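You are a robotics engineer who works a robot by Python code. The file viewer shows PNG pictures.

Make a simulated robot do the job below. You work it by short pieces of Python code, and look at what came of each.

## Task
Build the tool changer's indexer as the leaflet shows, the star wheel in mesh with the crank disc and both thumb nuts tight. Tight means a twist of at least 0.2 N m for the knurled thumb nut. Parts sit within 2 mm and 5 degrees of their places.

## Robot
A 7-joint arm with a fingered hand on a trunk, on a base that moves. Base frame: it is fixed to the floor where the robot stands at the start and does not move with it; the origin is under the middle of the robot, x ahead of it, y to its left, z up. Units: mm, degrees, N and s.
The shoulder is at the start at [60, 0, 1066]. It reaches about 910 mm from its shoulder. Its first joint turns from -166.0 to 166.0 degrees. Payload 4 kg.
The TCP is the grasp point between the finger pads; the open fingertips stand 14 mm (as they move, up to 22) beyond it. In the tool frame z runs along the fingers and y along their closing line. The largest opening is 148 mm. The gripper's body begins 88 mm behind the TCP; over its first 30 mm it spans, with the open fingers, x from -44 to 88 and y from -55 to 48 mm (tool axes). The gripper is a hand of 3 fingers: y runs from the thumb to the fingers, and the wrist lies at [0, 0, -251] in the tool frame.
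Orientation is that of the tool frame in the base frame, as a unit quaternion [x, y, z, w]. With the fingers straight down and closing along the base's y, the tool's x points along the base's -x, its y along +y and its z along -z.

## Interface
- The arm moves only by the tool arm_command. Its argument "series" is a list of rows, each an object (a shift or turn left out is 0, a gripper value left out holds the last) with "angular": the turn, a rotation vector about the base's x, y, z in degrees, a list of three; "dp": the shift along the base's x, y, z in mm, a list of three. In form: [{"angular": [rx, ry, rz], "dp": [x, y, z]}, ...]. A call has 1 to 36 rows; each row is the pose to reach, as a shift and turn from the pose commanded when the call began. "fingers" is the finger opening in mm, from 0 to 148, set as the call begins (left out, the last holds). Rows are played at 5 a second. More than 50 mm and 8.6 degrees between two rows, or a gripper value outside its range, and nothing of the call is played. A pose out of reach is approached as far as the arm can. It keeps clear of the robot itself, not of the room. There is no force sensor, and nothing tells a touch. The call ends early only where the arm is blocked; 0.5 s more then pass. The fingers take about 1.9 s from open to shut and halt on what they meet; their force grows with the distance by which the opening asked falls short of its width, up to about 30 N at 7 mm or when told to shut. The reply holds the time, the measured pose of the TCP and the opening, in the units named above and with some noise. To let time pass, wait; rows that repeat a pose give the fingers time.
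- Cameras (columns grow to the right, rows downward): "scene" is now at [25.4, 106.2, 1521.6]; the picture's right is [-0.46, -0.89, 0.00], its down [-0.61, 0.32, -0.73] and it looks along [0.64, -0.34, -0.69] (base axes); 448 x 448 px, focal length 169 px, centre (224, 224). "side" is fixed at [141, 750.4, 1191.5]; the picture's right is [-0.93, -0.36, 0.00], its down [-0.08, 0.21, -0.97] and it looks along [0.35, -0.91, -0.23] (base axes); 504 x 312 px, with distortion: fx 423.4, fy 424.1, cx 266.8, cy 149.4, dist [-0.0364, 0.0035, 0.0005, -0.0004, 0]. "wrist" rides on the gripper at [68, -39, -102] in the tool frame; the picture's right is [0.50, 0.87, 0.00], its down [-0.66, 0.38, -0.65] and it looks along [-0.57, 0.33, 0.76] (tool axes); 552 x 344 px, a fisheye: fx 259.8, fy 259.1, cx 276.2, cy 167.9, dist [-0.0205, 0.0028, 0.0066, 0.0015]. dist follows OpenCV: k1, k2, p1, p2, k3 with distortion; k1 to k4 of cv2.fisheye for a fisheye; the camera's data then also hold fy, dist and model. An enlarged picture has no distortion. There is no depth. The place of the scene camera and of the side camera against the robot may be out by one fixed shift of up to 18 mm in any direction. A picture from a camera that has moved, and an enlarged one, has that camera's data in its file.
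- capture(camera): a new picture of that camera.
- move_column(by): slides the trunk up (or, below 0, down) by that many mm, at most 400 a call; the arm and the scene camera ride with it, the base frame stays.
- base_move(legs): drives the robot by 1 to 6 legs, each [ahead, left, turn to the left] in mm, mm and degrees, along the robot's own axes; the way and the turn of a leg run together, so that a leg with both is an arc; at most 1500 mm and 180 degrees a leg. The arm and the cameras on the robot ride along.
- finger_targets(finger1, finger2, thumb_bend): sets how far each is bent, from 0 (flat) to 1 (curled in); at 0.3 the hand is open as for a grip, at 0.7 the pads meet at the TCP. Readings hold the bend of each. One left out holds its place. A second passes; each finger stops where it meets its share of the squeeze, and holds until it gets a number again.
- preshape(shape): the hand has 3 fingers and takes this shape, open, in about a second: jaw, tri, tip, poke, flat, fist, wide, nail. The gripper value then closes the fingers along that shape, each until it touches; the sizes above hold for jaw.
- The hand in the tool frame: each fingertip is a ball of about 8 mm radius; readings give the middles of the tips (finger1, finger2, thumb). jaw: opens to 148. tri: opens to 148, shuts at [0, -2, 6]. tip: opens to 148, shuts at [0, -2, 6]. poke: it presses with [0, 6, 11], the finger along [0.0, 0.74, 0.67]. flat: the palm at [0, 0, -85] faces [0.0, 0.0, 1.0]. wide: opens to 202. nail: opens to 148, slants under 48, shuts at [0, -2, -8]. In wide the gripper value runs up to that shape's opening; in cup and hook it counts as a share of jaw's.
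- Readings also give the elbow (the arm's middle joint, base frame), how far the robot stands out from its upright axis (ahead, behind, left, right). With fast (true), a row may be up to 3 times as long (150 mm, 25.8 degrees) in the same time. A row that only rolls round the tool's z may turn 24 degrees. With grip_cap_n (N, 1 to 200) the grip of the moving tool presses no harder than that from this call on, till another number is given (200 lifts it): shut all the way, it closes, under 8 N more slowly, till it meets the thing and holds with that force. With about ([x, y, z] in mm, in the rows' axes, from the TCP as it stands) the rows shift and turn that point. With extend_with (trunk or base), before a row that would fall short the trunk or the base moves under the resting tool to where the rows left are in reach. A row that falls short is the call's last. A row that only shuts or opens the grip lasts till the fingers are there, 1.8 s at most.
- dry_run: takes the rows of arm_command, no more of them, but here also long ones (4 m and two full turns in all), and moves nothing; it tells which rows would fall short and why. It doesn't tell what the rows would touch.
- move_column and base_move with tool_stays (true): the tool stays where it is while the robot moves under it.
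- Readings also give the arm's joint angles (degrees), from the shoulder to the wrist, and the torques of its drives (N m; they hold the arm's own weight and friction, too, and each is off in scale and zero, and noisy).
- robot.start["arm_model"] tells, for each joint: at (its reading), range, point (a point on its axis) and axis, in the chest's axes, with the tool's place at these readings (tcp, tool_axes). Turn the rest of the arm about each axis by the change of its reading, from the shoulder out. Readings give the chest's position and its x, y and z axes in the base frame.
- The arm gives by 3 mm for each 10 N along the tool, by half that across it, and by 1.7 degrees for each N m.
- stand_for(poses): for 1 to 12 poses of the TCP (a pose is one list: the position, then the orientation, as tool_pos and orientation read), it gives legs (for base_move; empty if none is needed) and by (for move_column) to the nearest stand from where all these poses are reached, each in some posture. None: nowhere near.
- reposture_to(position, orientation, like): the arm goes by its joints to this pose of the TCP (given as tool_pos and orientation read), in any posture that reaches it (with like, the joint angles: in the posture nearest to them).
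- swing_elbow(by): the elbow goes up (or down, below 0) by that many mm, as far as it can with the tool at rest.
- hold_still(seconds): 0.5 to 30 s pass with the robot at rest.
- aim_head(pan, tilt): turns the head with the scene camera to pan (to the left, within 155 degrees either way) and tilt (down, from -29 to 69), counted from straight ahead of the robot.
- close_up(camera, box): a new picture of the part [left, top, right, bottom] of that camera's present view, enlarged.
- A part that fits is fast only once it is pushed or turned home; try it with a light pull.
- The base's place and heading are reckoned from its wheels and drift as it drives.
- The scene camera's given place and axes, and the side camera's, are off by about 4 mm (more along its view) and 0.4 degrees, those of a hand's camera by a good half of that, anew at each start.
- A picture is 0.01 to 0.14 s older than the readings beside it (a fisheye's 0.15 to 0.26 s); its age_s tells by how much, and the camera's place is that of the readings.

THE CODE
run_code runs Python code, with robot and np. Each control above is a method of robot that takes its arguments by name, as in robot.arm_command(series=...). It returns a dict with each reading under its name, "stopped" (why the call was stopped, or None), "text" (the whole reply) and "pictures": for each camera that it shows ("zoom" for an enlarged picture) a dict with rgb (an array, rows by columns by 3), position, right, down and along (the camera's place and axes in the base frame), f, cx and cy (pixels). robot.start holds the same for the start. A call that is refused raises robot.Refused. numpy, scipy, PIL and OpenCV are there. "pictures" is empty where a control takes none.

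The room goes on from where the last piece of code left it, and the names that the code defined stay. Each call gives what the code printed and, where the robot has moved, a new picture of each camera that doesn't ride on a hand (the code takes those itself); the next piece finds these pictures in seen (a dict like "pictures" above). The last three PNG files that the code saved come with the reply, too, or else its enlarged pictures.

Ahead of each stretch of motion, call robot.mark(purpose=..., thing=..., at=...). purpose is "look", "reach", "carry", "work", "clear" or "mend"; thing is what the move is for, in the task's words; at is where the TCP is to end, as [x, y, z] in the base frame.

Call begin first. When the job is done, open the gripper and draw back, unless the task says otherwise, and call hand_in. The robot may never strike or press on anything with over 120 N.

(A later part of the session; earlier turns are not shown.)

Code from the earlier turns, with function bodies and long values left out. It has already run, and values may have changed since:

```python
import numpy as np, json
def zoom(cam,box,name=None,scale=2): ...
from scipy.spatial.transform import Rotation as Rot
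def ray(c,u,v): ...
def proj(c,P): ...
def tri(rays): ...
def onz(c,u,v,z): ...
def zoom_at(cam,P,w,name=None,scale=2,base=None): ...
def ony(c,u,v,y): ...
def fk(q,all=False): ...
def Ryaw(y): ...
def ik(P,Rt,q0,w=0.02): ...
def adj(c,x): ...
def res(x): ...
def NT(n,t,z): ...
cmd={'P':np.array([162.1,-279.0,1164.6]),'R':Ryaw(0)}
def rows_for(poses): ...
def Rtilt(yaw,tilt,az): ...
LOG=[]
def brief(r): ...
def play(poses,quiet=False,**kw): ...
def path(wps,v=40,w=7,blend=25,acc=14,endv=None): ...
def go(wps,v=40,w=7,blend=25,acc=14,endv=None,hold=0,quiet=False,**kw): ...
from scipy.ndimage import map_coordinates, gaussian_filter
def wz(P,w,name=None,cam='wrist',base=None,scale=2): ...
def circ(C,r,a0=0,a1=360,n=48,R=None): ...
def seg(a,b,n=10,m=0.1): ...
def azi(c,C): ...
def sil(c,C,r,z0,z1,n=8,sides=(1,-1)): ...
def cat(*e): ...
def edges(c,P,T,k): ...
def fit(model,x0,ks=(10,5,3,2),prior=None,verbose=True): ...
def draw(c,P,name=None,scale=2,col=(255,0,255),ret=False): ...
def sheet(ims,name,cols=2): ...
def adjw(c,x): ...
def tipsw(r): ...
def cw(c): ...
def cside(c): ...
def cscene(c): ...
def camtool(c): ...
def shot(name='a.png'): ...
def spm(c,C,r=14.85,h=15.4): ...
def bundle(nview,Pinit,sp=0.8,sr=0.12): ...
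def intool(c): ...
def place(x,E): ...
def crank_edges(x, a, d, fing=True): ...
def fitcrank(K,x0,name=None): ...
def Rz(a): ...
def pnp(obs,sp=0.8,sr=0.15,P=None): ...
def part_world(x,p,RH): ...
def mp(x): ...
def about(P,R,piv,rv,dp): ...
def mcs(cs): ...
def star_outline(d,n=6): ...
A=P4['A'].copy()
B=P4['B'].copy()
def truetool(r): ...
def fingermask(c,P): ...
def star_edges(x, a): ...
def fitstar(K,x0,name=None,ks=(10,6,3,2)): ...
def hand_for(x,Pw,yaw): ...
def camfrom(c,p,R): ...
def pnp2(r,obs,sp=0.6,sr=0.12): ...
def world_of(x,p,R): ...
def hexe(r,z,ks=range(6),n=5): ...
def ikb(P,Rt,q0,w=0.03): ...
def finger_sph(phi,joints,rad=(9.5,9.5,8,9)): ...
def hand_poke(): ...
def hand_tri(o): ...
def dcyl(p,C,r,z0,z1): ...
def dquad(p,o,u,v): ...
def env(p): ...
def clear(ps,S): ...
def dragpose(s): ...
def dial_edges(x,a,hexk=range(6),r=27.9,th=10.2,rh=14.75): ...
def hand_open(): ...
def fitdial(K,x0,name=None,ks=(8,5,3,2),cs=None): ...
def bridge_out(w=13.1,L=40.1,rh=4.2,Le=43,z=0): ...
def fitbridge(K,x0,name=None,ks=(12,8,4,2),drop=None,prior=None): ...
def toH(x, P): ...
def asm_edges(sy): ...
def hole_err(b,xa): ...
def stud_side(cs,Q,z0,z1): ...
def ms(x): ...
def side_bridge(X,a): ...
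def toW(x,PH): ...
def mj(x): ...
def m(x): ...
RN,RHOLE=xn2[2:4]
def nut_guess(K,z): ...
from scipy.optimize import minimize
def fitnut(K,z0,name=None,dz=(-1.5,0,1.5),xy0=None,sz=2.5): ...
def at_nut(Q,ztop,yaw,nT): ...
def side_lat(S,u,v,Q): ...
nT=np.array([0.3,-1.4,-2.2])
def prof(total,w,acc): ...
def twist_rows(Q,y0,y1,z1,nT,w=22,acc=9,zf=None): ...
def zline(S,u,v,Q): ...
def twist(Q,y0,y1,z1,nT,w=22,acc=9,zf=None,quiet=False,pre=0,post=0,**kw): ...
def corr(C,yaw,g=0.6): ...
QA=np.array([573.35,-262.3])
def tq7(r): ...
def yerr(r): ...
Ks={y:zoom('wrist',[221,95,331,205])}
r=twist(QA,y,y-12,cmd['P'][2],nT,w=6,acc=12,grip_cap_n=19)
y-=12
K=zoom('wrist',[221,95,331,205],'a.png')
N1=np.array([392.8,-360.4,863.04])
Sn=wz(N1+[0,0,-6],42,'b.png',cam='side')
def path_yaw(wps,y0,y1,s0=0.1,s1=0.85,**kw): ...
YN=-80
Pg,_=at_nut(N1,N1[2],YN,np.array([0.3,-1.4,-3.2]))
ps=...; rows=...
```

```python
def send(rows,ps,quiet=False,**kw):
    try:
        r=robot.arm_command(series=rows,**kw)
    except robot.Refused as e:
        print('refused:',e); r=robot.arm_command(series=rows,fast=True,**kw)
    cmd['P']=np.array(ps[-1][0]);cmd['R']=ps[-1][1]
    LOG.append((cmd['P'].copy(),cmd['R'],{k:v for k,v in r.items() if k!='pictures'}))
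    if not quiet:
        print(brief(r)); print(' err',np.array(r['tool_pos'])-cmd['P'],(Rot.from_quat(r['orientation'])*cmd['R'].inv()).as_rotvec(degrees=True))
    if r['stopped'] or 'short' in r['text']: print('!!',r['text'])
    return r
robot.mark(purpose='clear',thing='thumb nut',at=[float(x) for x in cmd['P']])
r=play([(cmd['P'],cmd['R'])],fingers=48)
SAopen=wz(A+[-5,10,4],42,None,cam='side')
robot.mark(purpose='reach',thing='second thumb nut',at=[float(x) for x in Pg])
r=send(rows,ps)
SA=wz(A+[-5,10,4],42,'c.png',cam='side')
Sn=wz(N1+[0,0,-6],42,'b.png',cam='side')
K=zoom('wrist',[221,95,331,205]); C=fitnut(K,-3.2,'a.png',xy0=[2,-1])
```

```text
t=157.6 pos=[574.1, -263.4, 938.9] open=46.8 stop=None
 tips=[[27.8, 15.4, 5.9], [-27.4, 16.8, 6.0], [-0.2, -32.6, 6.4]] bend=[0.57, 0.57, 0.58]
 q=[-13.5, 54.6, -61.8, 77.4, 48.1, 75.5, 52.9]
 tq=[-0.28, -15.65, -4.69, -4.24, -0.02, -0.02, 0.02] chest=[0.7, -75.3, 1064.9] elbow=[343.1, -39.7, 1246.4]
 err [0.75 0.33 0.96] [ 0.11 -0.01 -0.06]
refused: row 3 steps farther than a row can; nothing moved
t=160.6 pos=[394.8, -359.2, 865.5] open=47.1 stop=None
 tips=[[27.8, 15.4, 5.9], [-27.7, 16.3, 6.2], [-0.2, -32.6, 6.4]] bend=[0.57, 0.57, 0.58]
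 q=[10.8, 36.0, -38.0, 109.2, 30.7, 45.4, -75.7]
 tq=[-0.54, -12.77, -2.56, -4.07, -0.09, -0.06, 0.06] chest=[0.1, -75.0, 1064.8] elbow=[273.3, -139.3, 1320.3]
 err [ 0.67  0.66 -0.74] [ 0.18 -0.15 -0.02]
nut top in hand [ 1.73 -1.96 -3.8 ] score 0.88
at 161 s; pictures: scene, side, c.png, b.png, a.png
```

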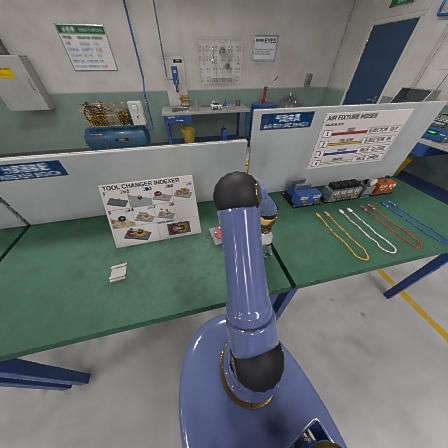

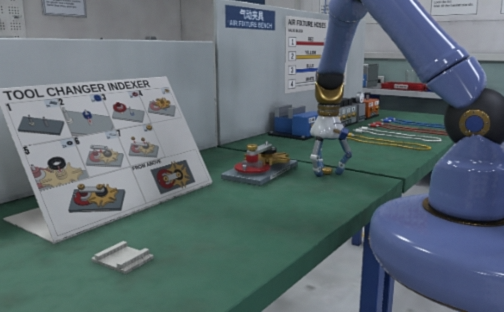

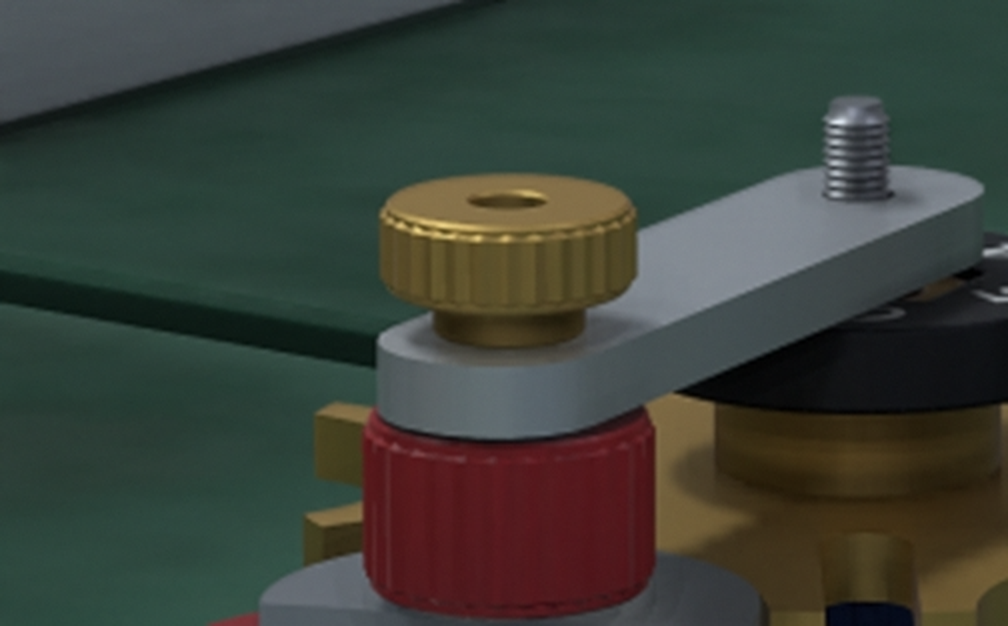

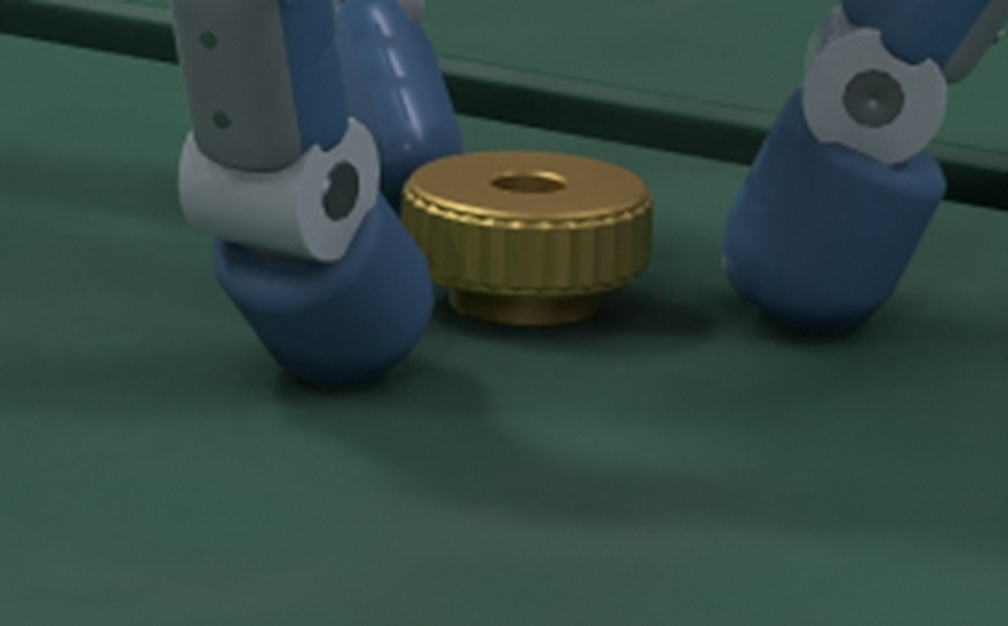

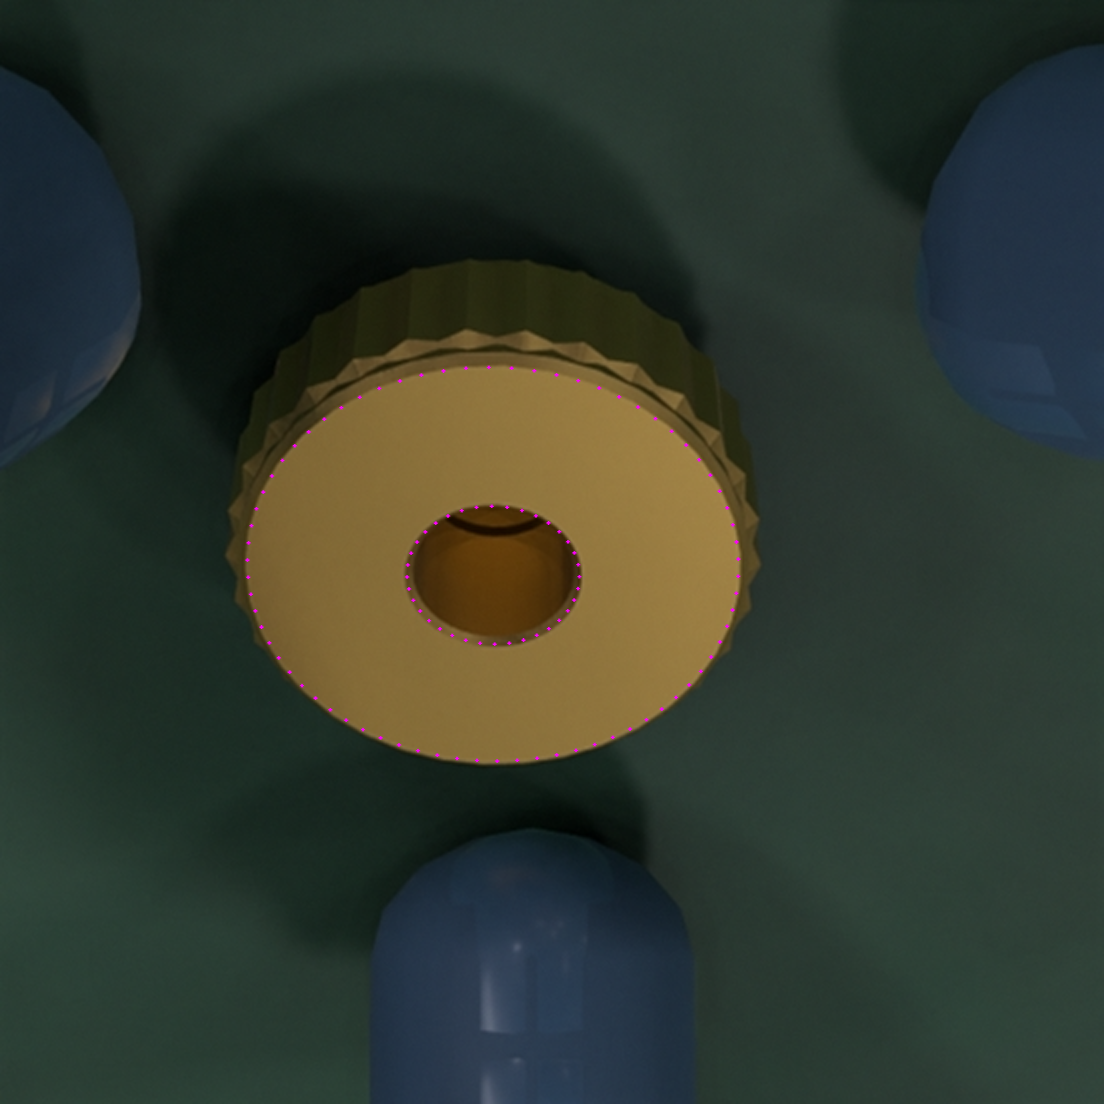

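```python
robot.mark(purpose='reach',thing='second thumb nut',at=[float(x) for x in Pg])
r=play([(cmd['P'],cmd['R'])],fingers=0,grip_cap_n=7)
Sn=wz(N1+[0,0,-6],42,'b.png',cam='side')
K=zoom('wrist',[221,95,331,205]); C=fitnut(K,-3.5,'a.png',xy0=[2,-1])
SB0=wz(B+[0,0,0],42,'c.png',cam='side')
```

```text
t=161.5 pos=[394.8, -359.2, 865.8] open=23.0 stop=None
 tips=[[18.9, 11.0, 6.5], [-19.2, 11.0, 5.9], [-0.9, -18.8, 5.8]] bend=[0.62, 0.63, 0.65]
 q=[10.8, 35.9, -38.0, 109.2, 30.7, 45.4, -75.6]
 tq=[-0.27, -12.58, -2.42, -4.24, -0.04, -0.04, 0.02] chest=[0.1, -75.0, 1064.7] elbow=[273.3, -139.3, 1320.3]
 err [ 0.67  0.66 -0.44] [ 0.1  -0.24 -0.18]
nut top in hand [ 1.46 -0.83 -3.3 ] score 0.87
at 162 s; pictures: scene, side, b.png, a.png, c.png
```

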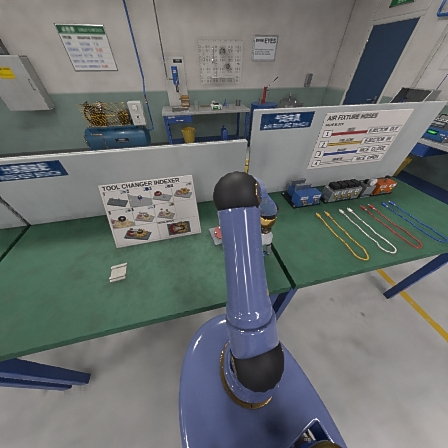

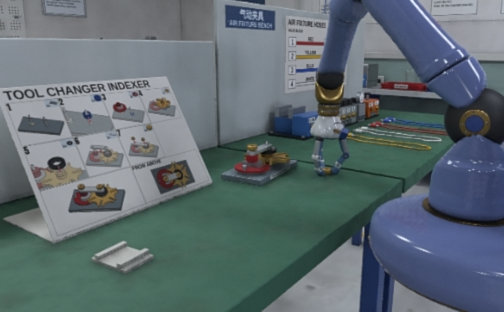

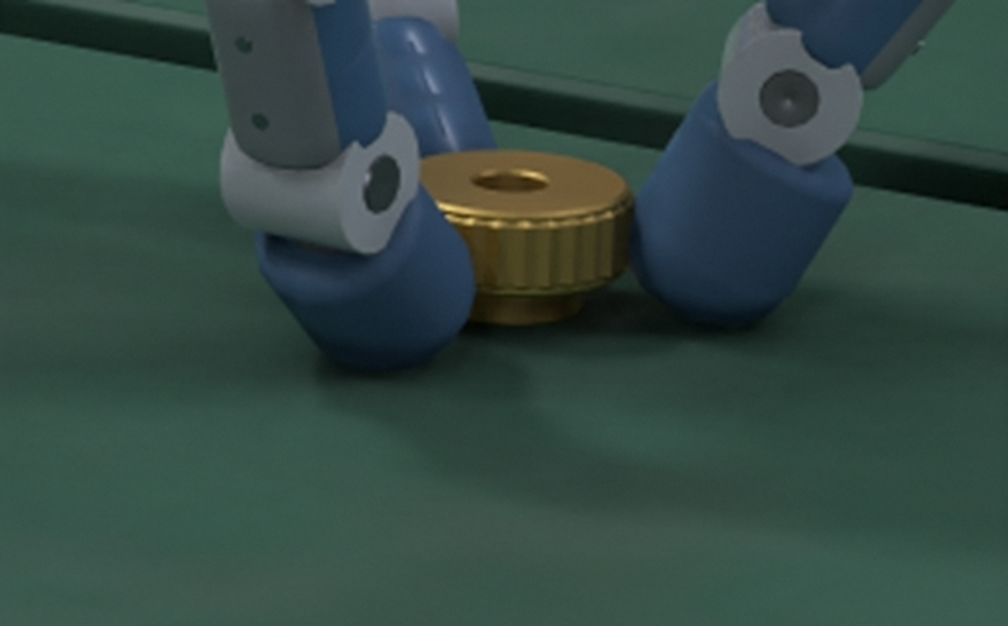

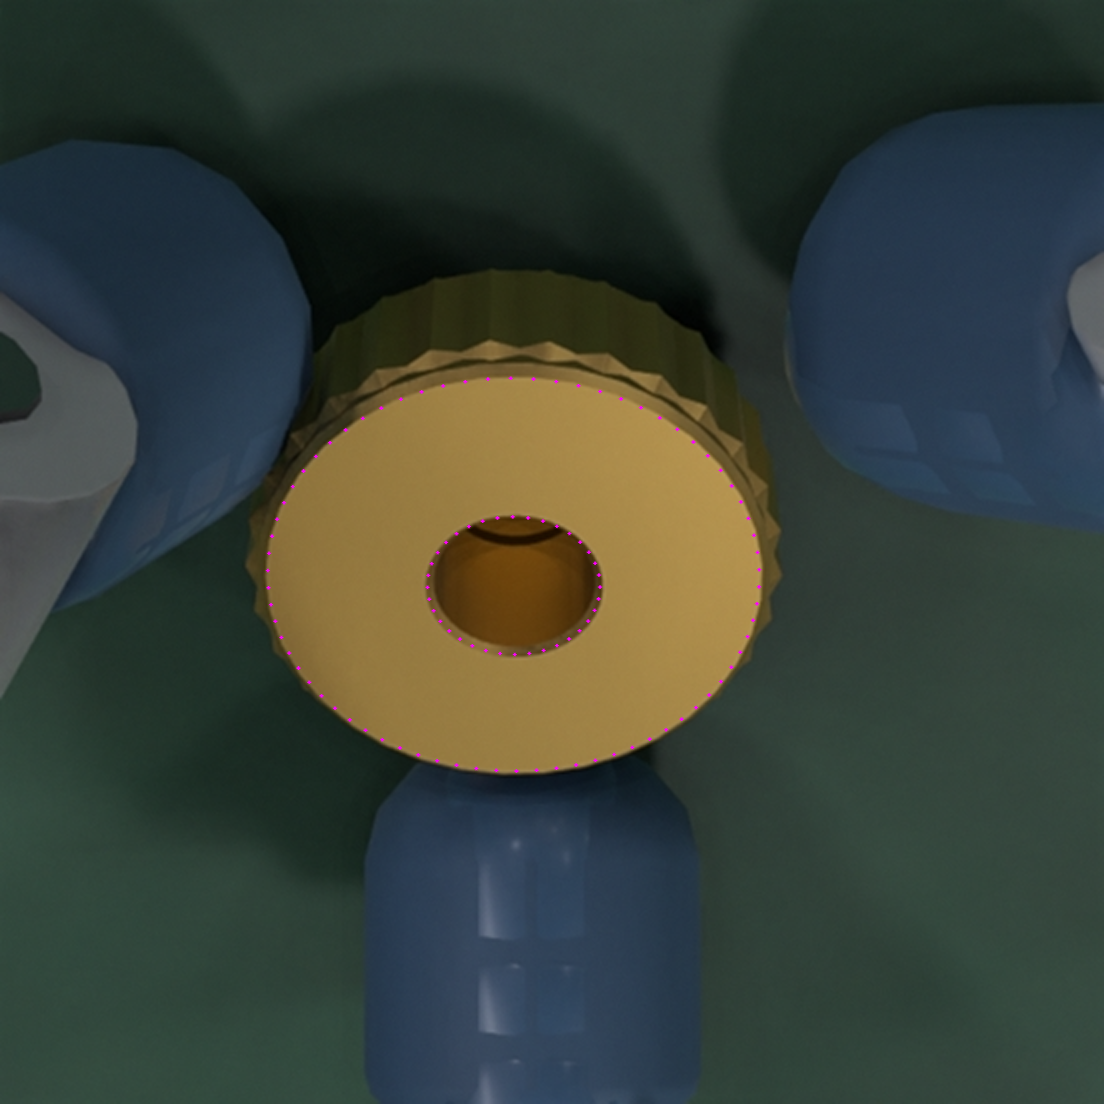

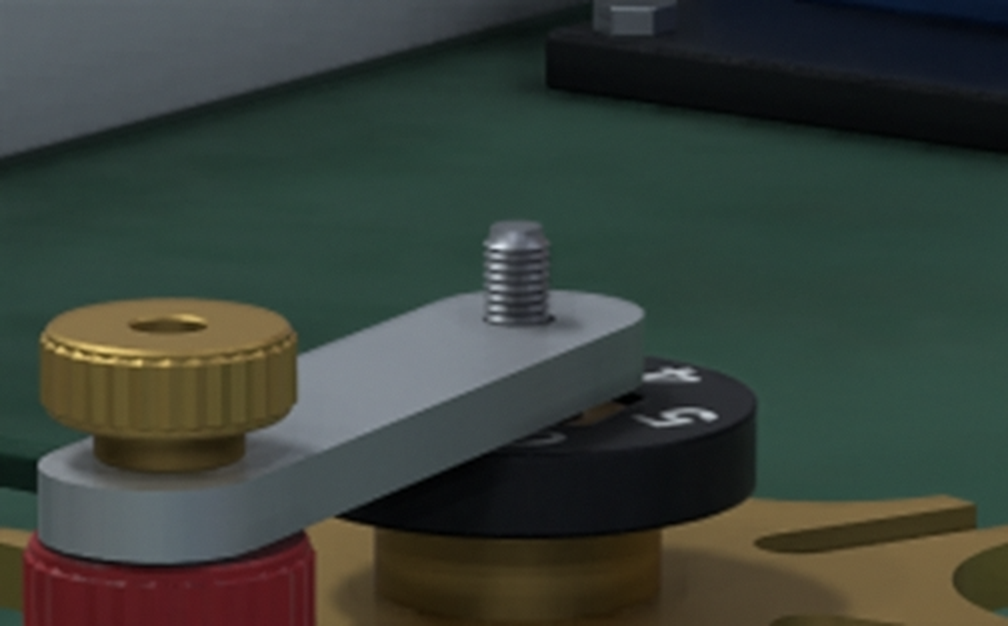

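```python
K=zoom('wrist',[221,95,331,205]); C=fitnut(K,-3.5,'a.png',xy0=[2,-1])
Sn=wz(N1+[0,0,-6],42,'b.png',cam='side')
```

```text
nut top in hand [ 1.45 -0.83 -3.3 ] score 0.87
at 162 s; pictures: a.png, b.png
```

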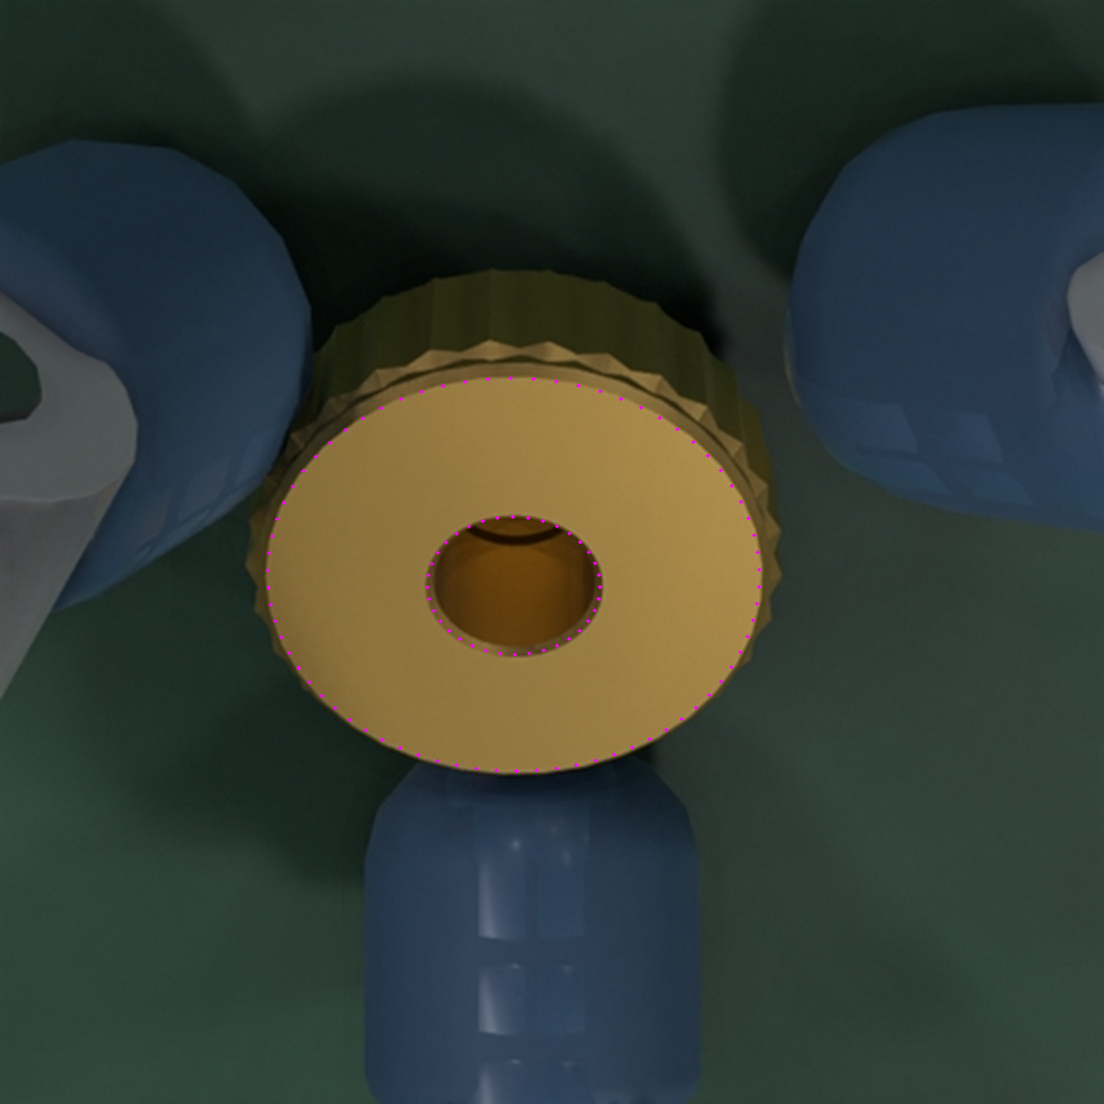

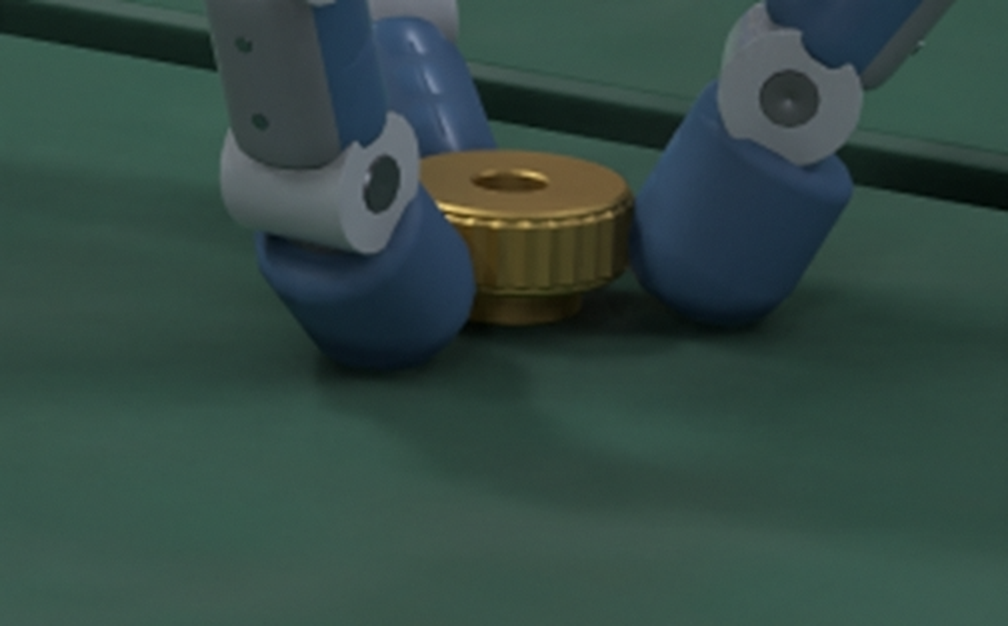

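```python
r=play([(cmd['P'],cmd['R'])]*3,fingers=0,grip_cap_n=7)
K=zoom('wrist',[221,95,331,205]); C=fitnut(K,-3.5,'a.png',xy0=[2,-1])
Sn=wz(N1+[0,0,-6],42,'b.png',cam='side')
```

```text
t=162.5 pos=[394.9, -359.2, 866.0] open=20.9 stop=None
 tips=[[18.2, 9.9, 6.0], [-16.7, 10.2, 5.6], [0.4, -16.9, 5.6]] bend=[0.63, 0.64, 0.65]
 q=[10.8, 35.9, -38.0, 109.2, 30.7, 45.4, -75.6]
 tq=[-0.62, -12.94, -2.61, -4.57, -0.13, 0.09, 0.05] chest=[0.1, -75.0, 1064.7] elbow=[273.3, -139.3, 1320.3]
 err [ 0.77  0.66 -0.24] [ 0.01 -0.16 -0.18]
nut top in hand [ 2.77  2.86 -3.49] score 0.75
at 163 s; pictures: scene, side, a.png, b.png
```

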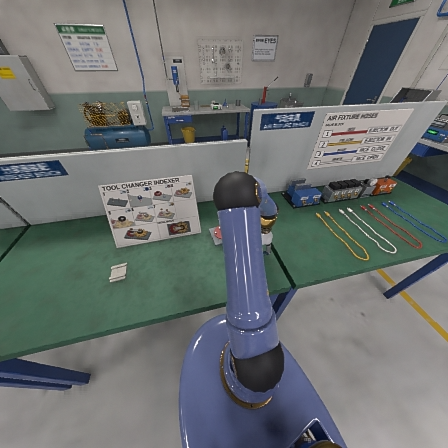

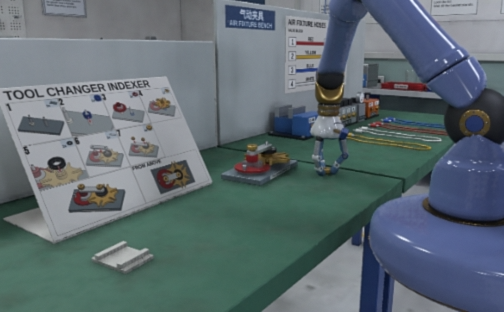

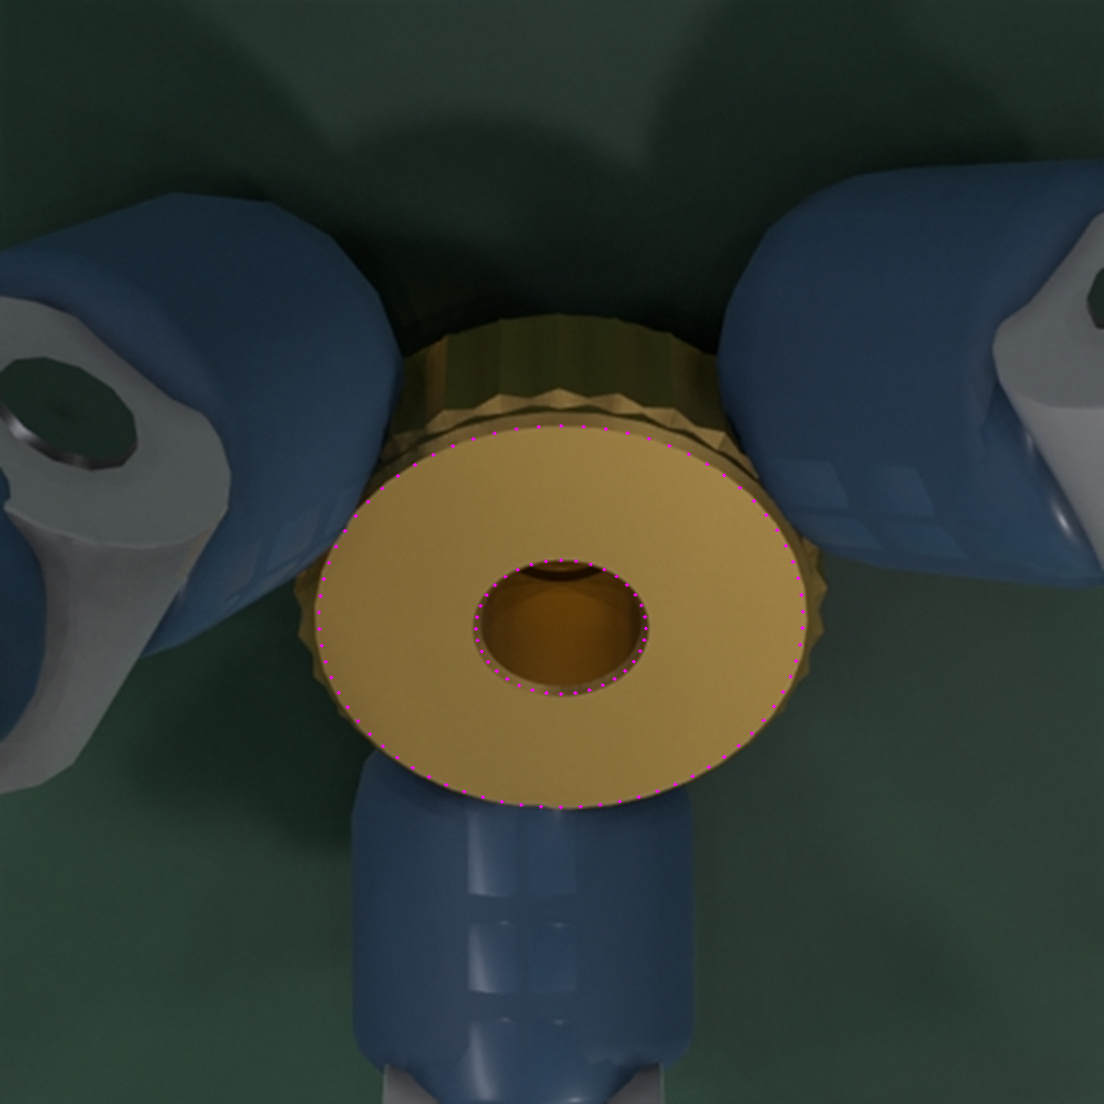

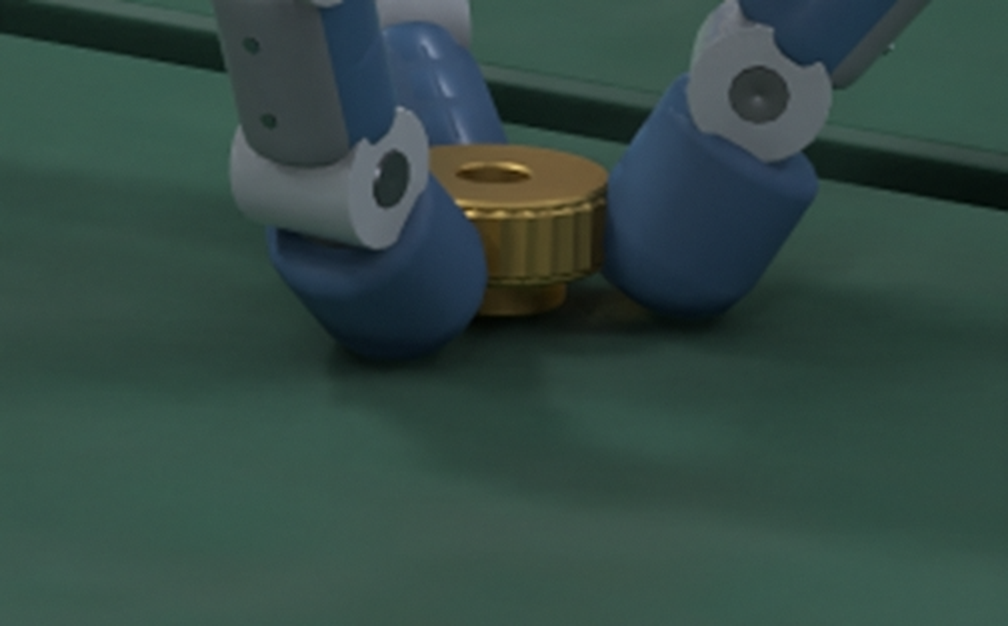

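```python
YB=32
def overB(C,ztop,yaw=YB):
    Q=B[:2]+np.array([-0.45,0.43])+Rz(yaw).apply([1.3,0.6,0])[:2]
    return np.r_[Q-Rz(yaw).apply(np.r_[C[:2],0])[:2],ztop-C[2]-0.9]
Ph=overB(C,950.5); print(Ph)
ps=path([(cmd['P']+[0,0,35],Ryaw(-72)),(np.array([455,-352,972]),Ryaw(-25)),(Ph+[0,0,22],Ryaw(YB-3)),(Ph,Ryaw(YB))],v=32,w=7.5,blend=22,acc=9,endv=5)
for P,R in ps: print(P,round(R.as_euler('zyx',degrees=True)[0],1))
print(robot.dry_run(series=rows_for(ps))['text']); print(clear(ps,hand_tri(26)))
robot.mark(purpose='carry',thing='second thumb nut',at=[float(x) for x in Ph])
r=play(ps)
SB=wz(B+[0,0,0],42,'b.png',cam='side')
K=zoom('wrist',[221,95,331,205]); C=fitnut(K,-3.5,'a.png',xy0=[2.5,2])
W=shot('c.png')
```

```text
[ 563.35 -344.26  953.09]
[ 394.13 -359.86  870.81] -101.0
[ 394.14 -359.86  884.46] -104.2
[ 396.88 -359.51  901.45] -109.4
[ 405.65 -358.37  914.63] -116.9
[ 415.48 -357.1   926.06] -124.5
[ 425.31 -355.83  937.49] -132.1
[ 435.14 -354.56  948.92] -139.7
[ 444.98 -353.29  960.35] -147.3
[ 455.69 -352.05  969.98] -154.9
[ 469.93 -350.93  972.43] -162.4
[ 485.16 -349.85  972.86] -170.0
[ 500.39 -348.76  973.29] -177.6
[ 515.61 -347.67  973.73] 174.8
[ 530.84 -346.58  974.16] 167.2
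[ 543.93 -345.65  974.53] 160.7
[ 554.55 -344.89  974.66] 155.4
[ 560.51 -344.46  969.79] 151.7
[ 563.35 -344.26  963.23] 149.4
[ 563.35 -344.26  955.62] 148.3
[ 563.35 -344.26  953.09] 148.0
every row is in reach
fingertips at the last pose, as now bent (base frame): [[543.0, -345.0, 947.0], [573.0, -327.0, 947.0], [573.0, -359.0, 947.0]]
{'A': (49.5, 19), 'disc': (56.8, 19), 'B': (10.4, 19), 'star': (48.8, 19), 'plate': (72.1, 19), 'leaflet': (159.9, 19), 'wall': (233.0, 19)}
t=167.0 pos=[562.8, -343.9, 953.9] open=20.9 stop=None
 tips=[[18.2, 9.9, 6.0], [-16.7, 10.2, 5.6], [0.4, -16.9, 5.6]] bend=[0.63, 0.64, 0.65]
 q=[19.8, 43.8, -14.7, 68.3, 10.8, 69.4, -156.3]
 tq=[-0.62, -17.62, -0.9, -5.75, -0.07, -0.08, 0.06] chest=[0.2, -75.0, 1065.2] elbow=[302.1, -169.2, 1286.7]
 err [-0.55  0.36  0.81] [-0.03  0.11 -0.2 ]
nut top in hand [ 1.74  2.73 -2.98] score 0.62
camtool [ 563.77 -344.03  953.27] -cmd [0.42 0.23 0.18] [-0.13  0.11 -0.26]
at 167 s; pictures: scene, side, b.png, a.png, c.png
```

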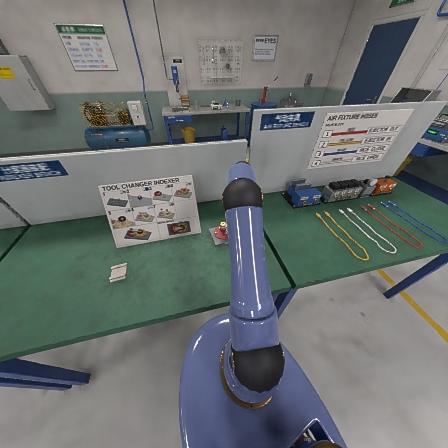

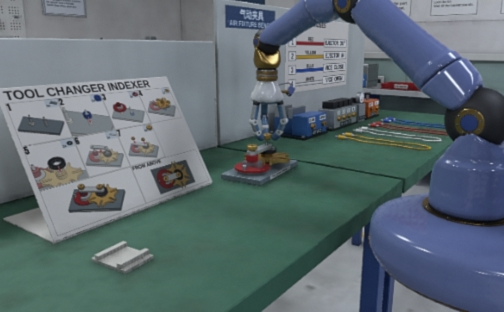

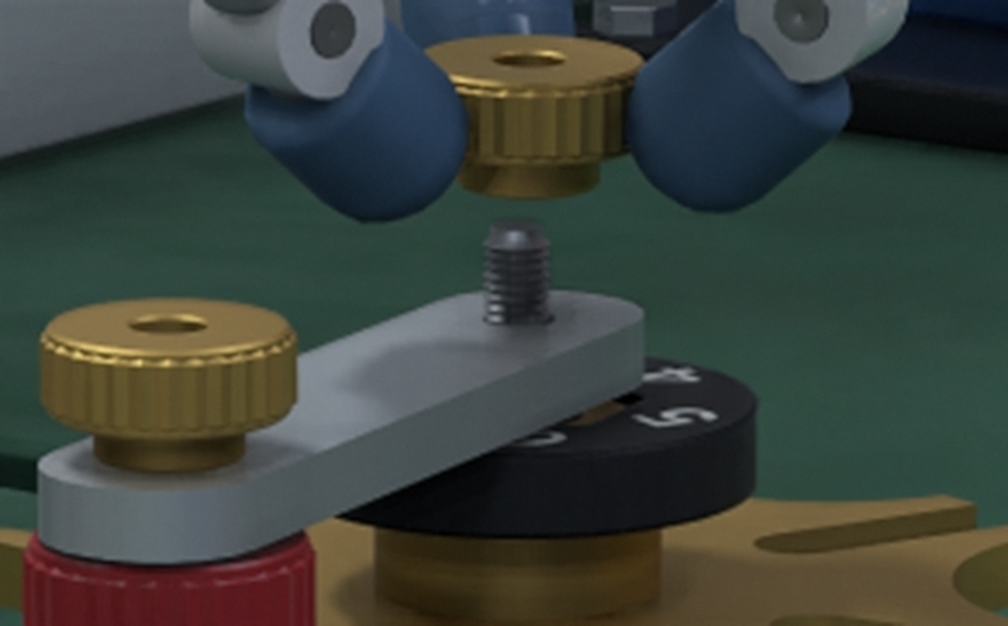

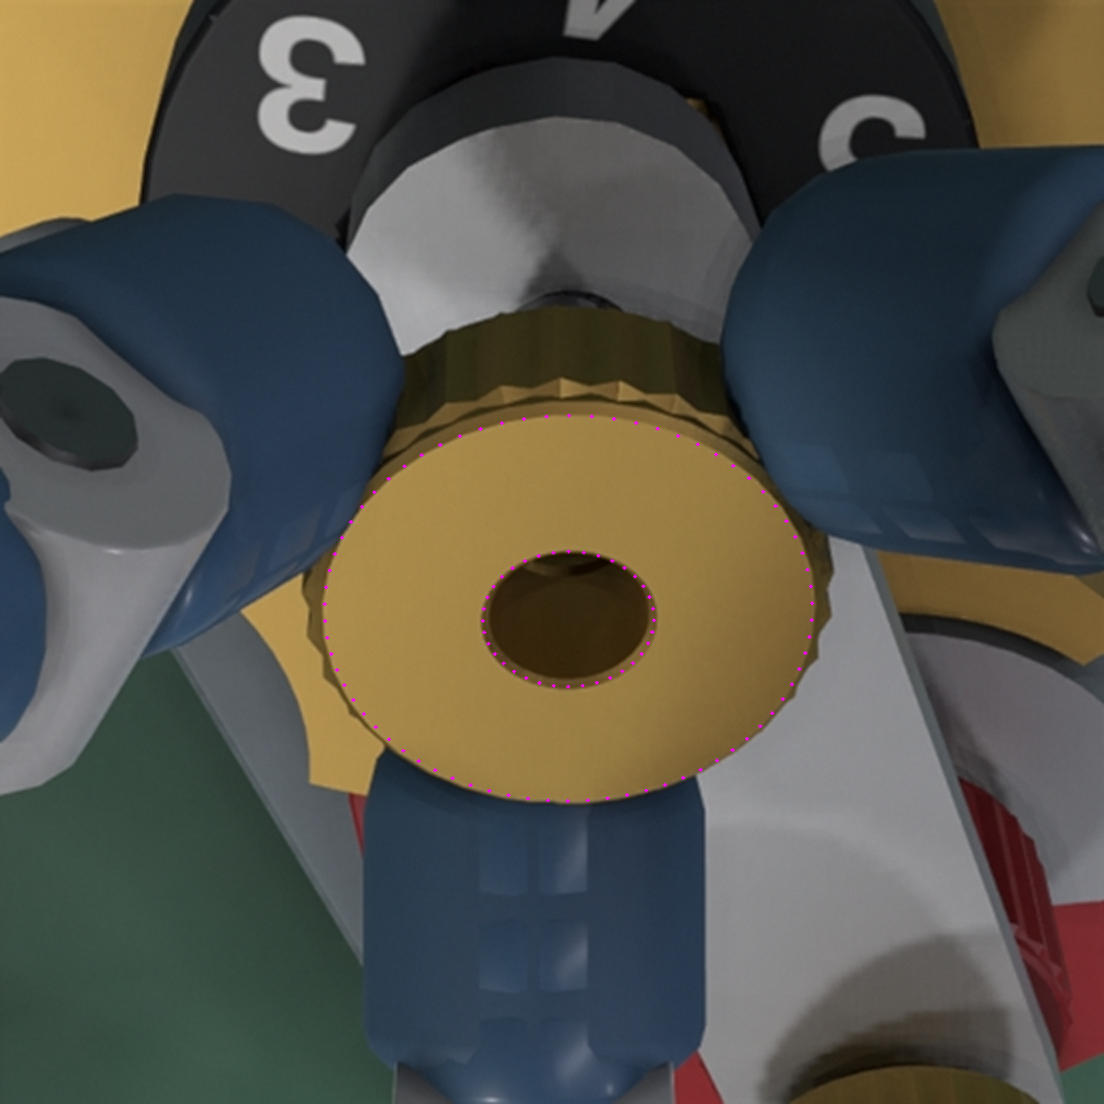

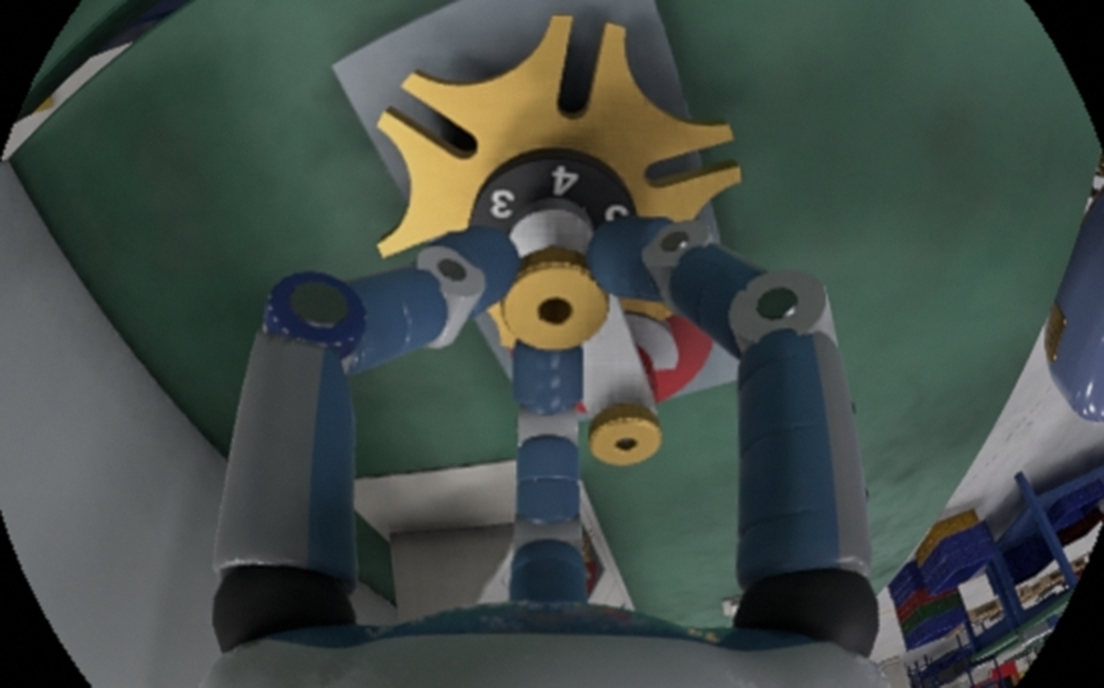

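```python
def fitnut_t(K,C0,name=None):
    c=intool(K); im=K['rgb'].astype(float)
    G=np.log(gaussian_filter(im[...,0],0.9)+8); ca,_=circ([0,0,0],1,0,360,90)
    def val(P): q=proj(c,P)-.5; return map_coordinates(G,[q[:,1],q[:,0]],order=1,mode='nearest')
    def sc(x,w=.13):
        C=x[:3]; cb=Rot.from_rotvec([x[3],x[4],0],degrees=True).apply(ca)
        f=lambda d:np.tanh(d/0.12).mean()
        s=0.6*f(val(C+cb*(RHOLE+w))-val(C+cb*(RHOLE-w)))+f(val(C+cb*(RN-w))-val(C+cb*(RN+w)))
        return s-np.tanh(np.abs(val(C+cb*(RN-w))-val(C+cb*(RN-w-.8)))/.15).mean()-np.tanh(np.abs(val(C+cb*(RHOLE+w))-val(C+cb*(RHOLE+w+.8)))/.15).mean()*.6
    res=[]
    o=np.array(c['position']); d=(C0-o)/np.linalg.norm(C0-o)
    for t in (-1,0,1):
      for a in ([0,0],[1.5,0],[-1.5,0],[0,1.5],[0,-1.5]):
        x0=np.r_[C0+d*t,a]
        s=minimize(lambda x:-sc(x),x0,method='Nelder-Mead',options=dict(initial_simplex=np.vstack([x0,x0+[.15,0,0,0,0],x0+[0,.15,0,0,0],x0+np.r_[d*.8,0,0],x0+[0,0,0,1,0],x0+[0,0,0,0,1]]),xatol=.01,fatol=1e-4)); res.append((s.fun,tuple(s.x)))
    res.sort(); 
    for f,x in res[:3]: print(round(-f,3),np.array(x))
    x=np.array(res[0][1])
    if name: 
        cb=Rot.from_rotvec([x[3],x[4],0],degrees=True).apply(ca); draw(c,np.vstack([x[:3]+cb*RN,x[:3]+cb[::2]*RHOLE]),name)
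    return x
x=fitnut_t(K,C)
# nut A as seen from the hand
KA=zoom('wrist',[283,188,343,248])
guess=Rz(-YB).apply(np.r_[A[:2],934.7]-cmd['P'])+[1.3,.6,-.9]; print(guess)
CA=fitnut(KA,guess[2],'a.png',xy0=guess[:2],sz=0.6)
Bh=CA+Rz(-YB).apply(np.r_[(B-A)[:2],0]); print('B in hand via nut A',Bh)
# bridge end
c=intool(K); zb=CA[2]-14.9
pts=[(350,247),(362,215),(385,186),(420,157),(465,133),(515,120),(565,117),(615,123),(662,142),(703,170),(735,205),(755,240)]
Pb=np.array([onz(c,u/2,v/2,zb) for u,v in pts]) if 1 else None
M=np.c_[2*Pb[:,0],2*Pb[:,1],np.ones(len(Pb))]; s=np.linalg.lstsq(M,(Pb[:,:2]**2).sum(1),rcond=None)[0]; print('bridge end centre',s[:2],np.sqrt(s[2]+s[0]**2+s[1]**2))
print(side_lat(SB,529,59,B),side_lat(SB,530,183,B),side_lat(SB,516,226,B),side_lat(SB,518,320,B))
```

```text
0.772 [ 1.56  2.72 -2.73 -1.46 -0.32]
0.772 [ 1.56  2.72 -2.73 -1.46 -0.32]
0.772 [ 1.56  2.72 -2.73 -1.47 -0.32]
[ 53.99  64.09 -19.29]
nut top in hand [ 55.01  65.79 -18.27] score 0.31
B in hand via nut A [  3.94   3.96 -18.27]
bridge end centre [1.25 1.52] 13.51952476259223
(np.float64(-1.4754420747436585), np.float64(951.0887130156046), array([0.93, 0.36, 0.  ])) (np.float64(-1.6092494780994238), np.float64(936.286152305642), array([0.93, 0.36, 0.  ])) (np.float64(0.02701590300608053), np.float64(931.131222344698), array([0.93, 0.36, 0.  ])) (np.float64(-0.2174651539917639), np.float64(919.8309912401421), array([0.93, 0.36, 0.  ]))
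at 167 s; pictures: a.png
```

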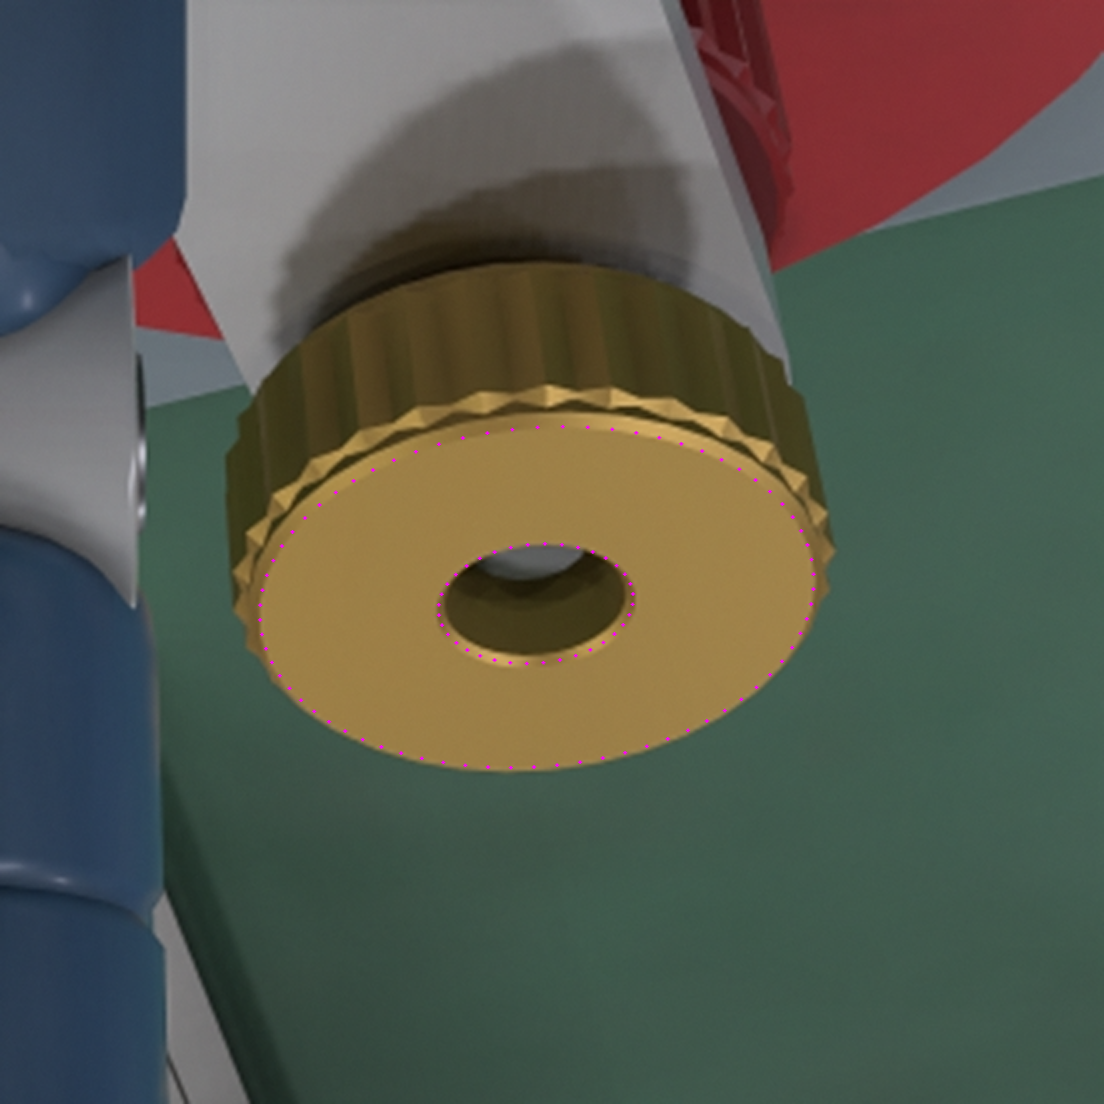

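```python
P0=cmd['P'].copy(); d=np.array([1.0,1.7,0])
robot.mark(purpose='carry',thing='second thumb nut',at=[float(v) for v in P0+d+[0,0,-11.2]])
r=play([(P0+d*0.8+[0,0,-1.2],cmd['R']),(P0+d+[0,0,-3.8],cmd['R']),(P0+d+[0,0,-6.5],cmd['R'])])
SB=wz(B+[0,0,0],42,'b.png',cam='side')
K=zoom('wrist',[221,95,331,205]); x=fitnut_t(K,x[:3],'a.png')
```

```text
t=167.8 pos=[565.1, -344.6, 946.0] open=20.9 stop=None
 tips=[[18.2, 9.9, 6.0], [-16.7, 10.2, 5.6], [0.4, -16.9, 5.6]] bend=[0.63, 0.64, 0.65]
 q=[19.7, 44.2, -14.6, 68.7, 10.8, 68.4, -156.2]
 tq=[-0.28, -17.3, -0.88, -5.55, -0.05, -0.09, 0.04] chest=[0.2, -75.1, 1065.2] elbow=[302.7, -171.7, 1283.5]
 err [ 0.75 -2.04 -0.59] [-0.03  0.11 -0.2 ]
0.774 [ 1.56  2.72 -2.73 -1.46 -0.32]
0.774 [ 1.56  2.72 -2.73 -1.46 -0.32]
0.774 [ 1.56  2.72 -2.72 -1.46 -0.32]
at 168 s; pictures: scene, side, b.png, a.png
```

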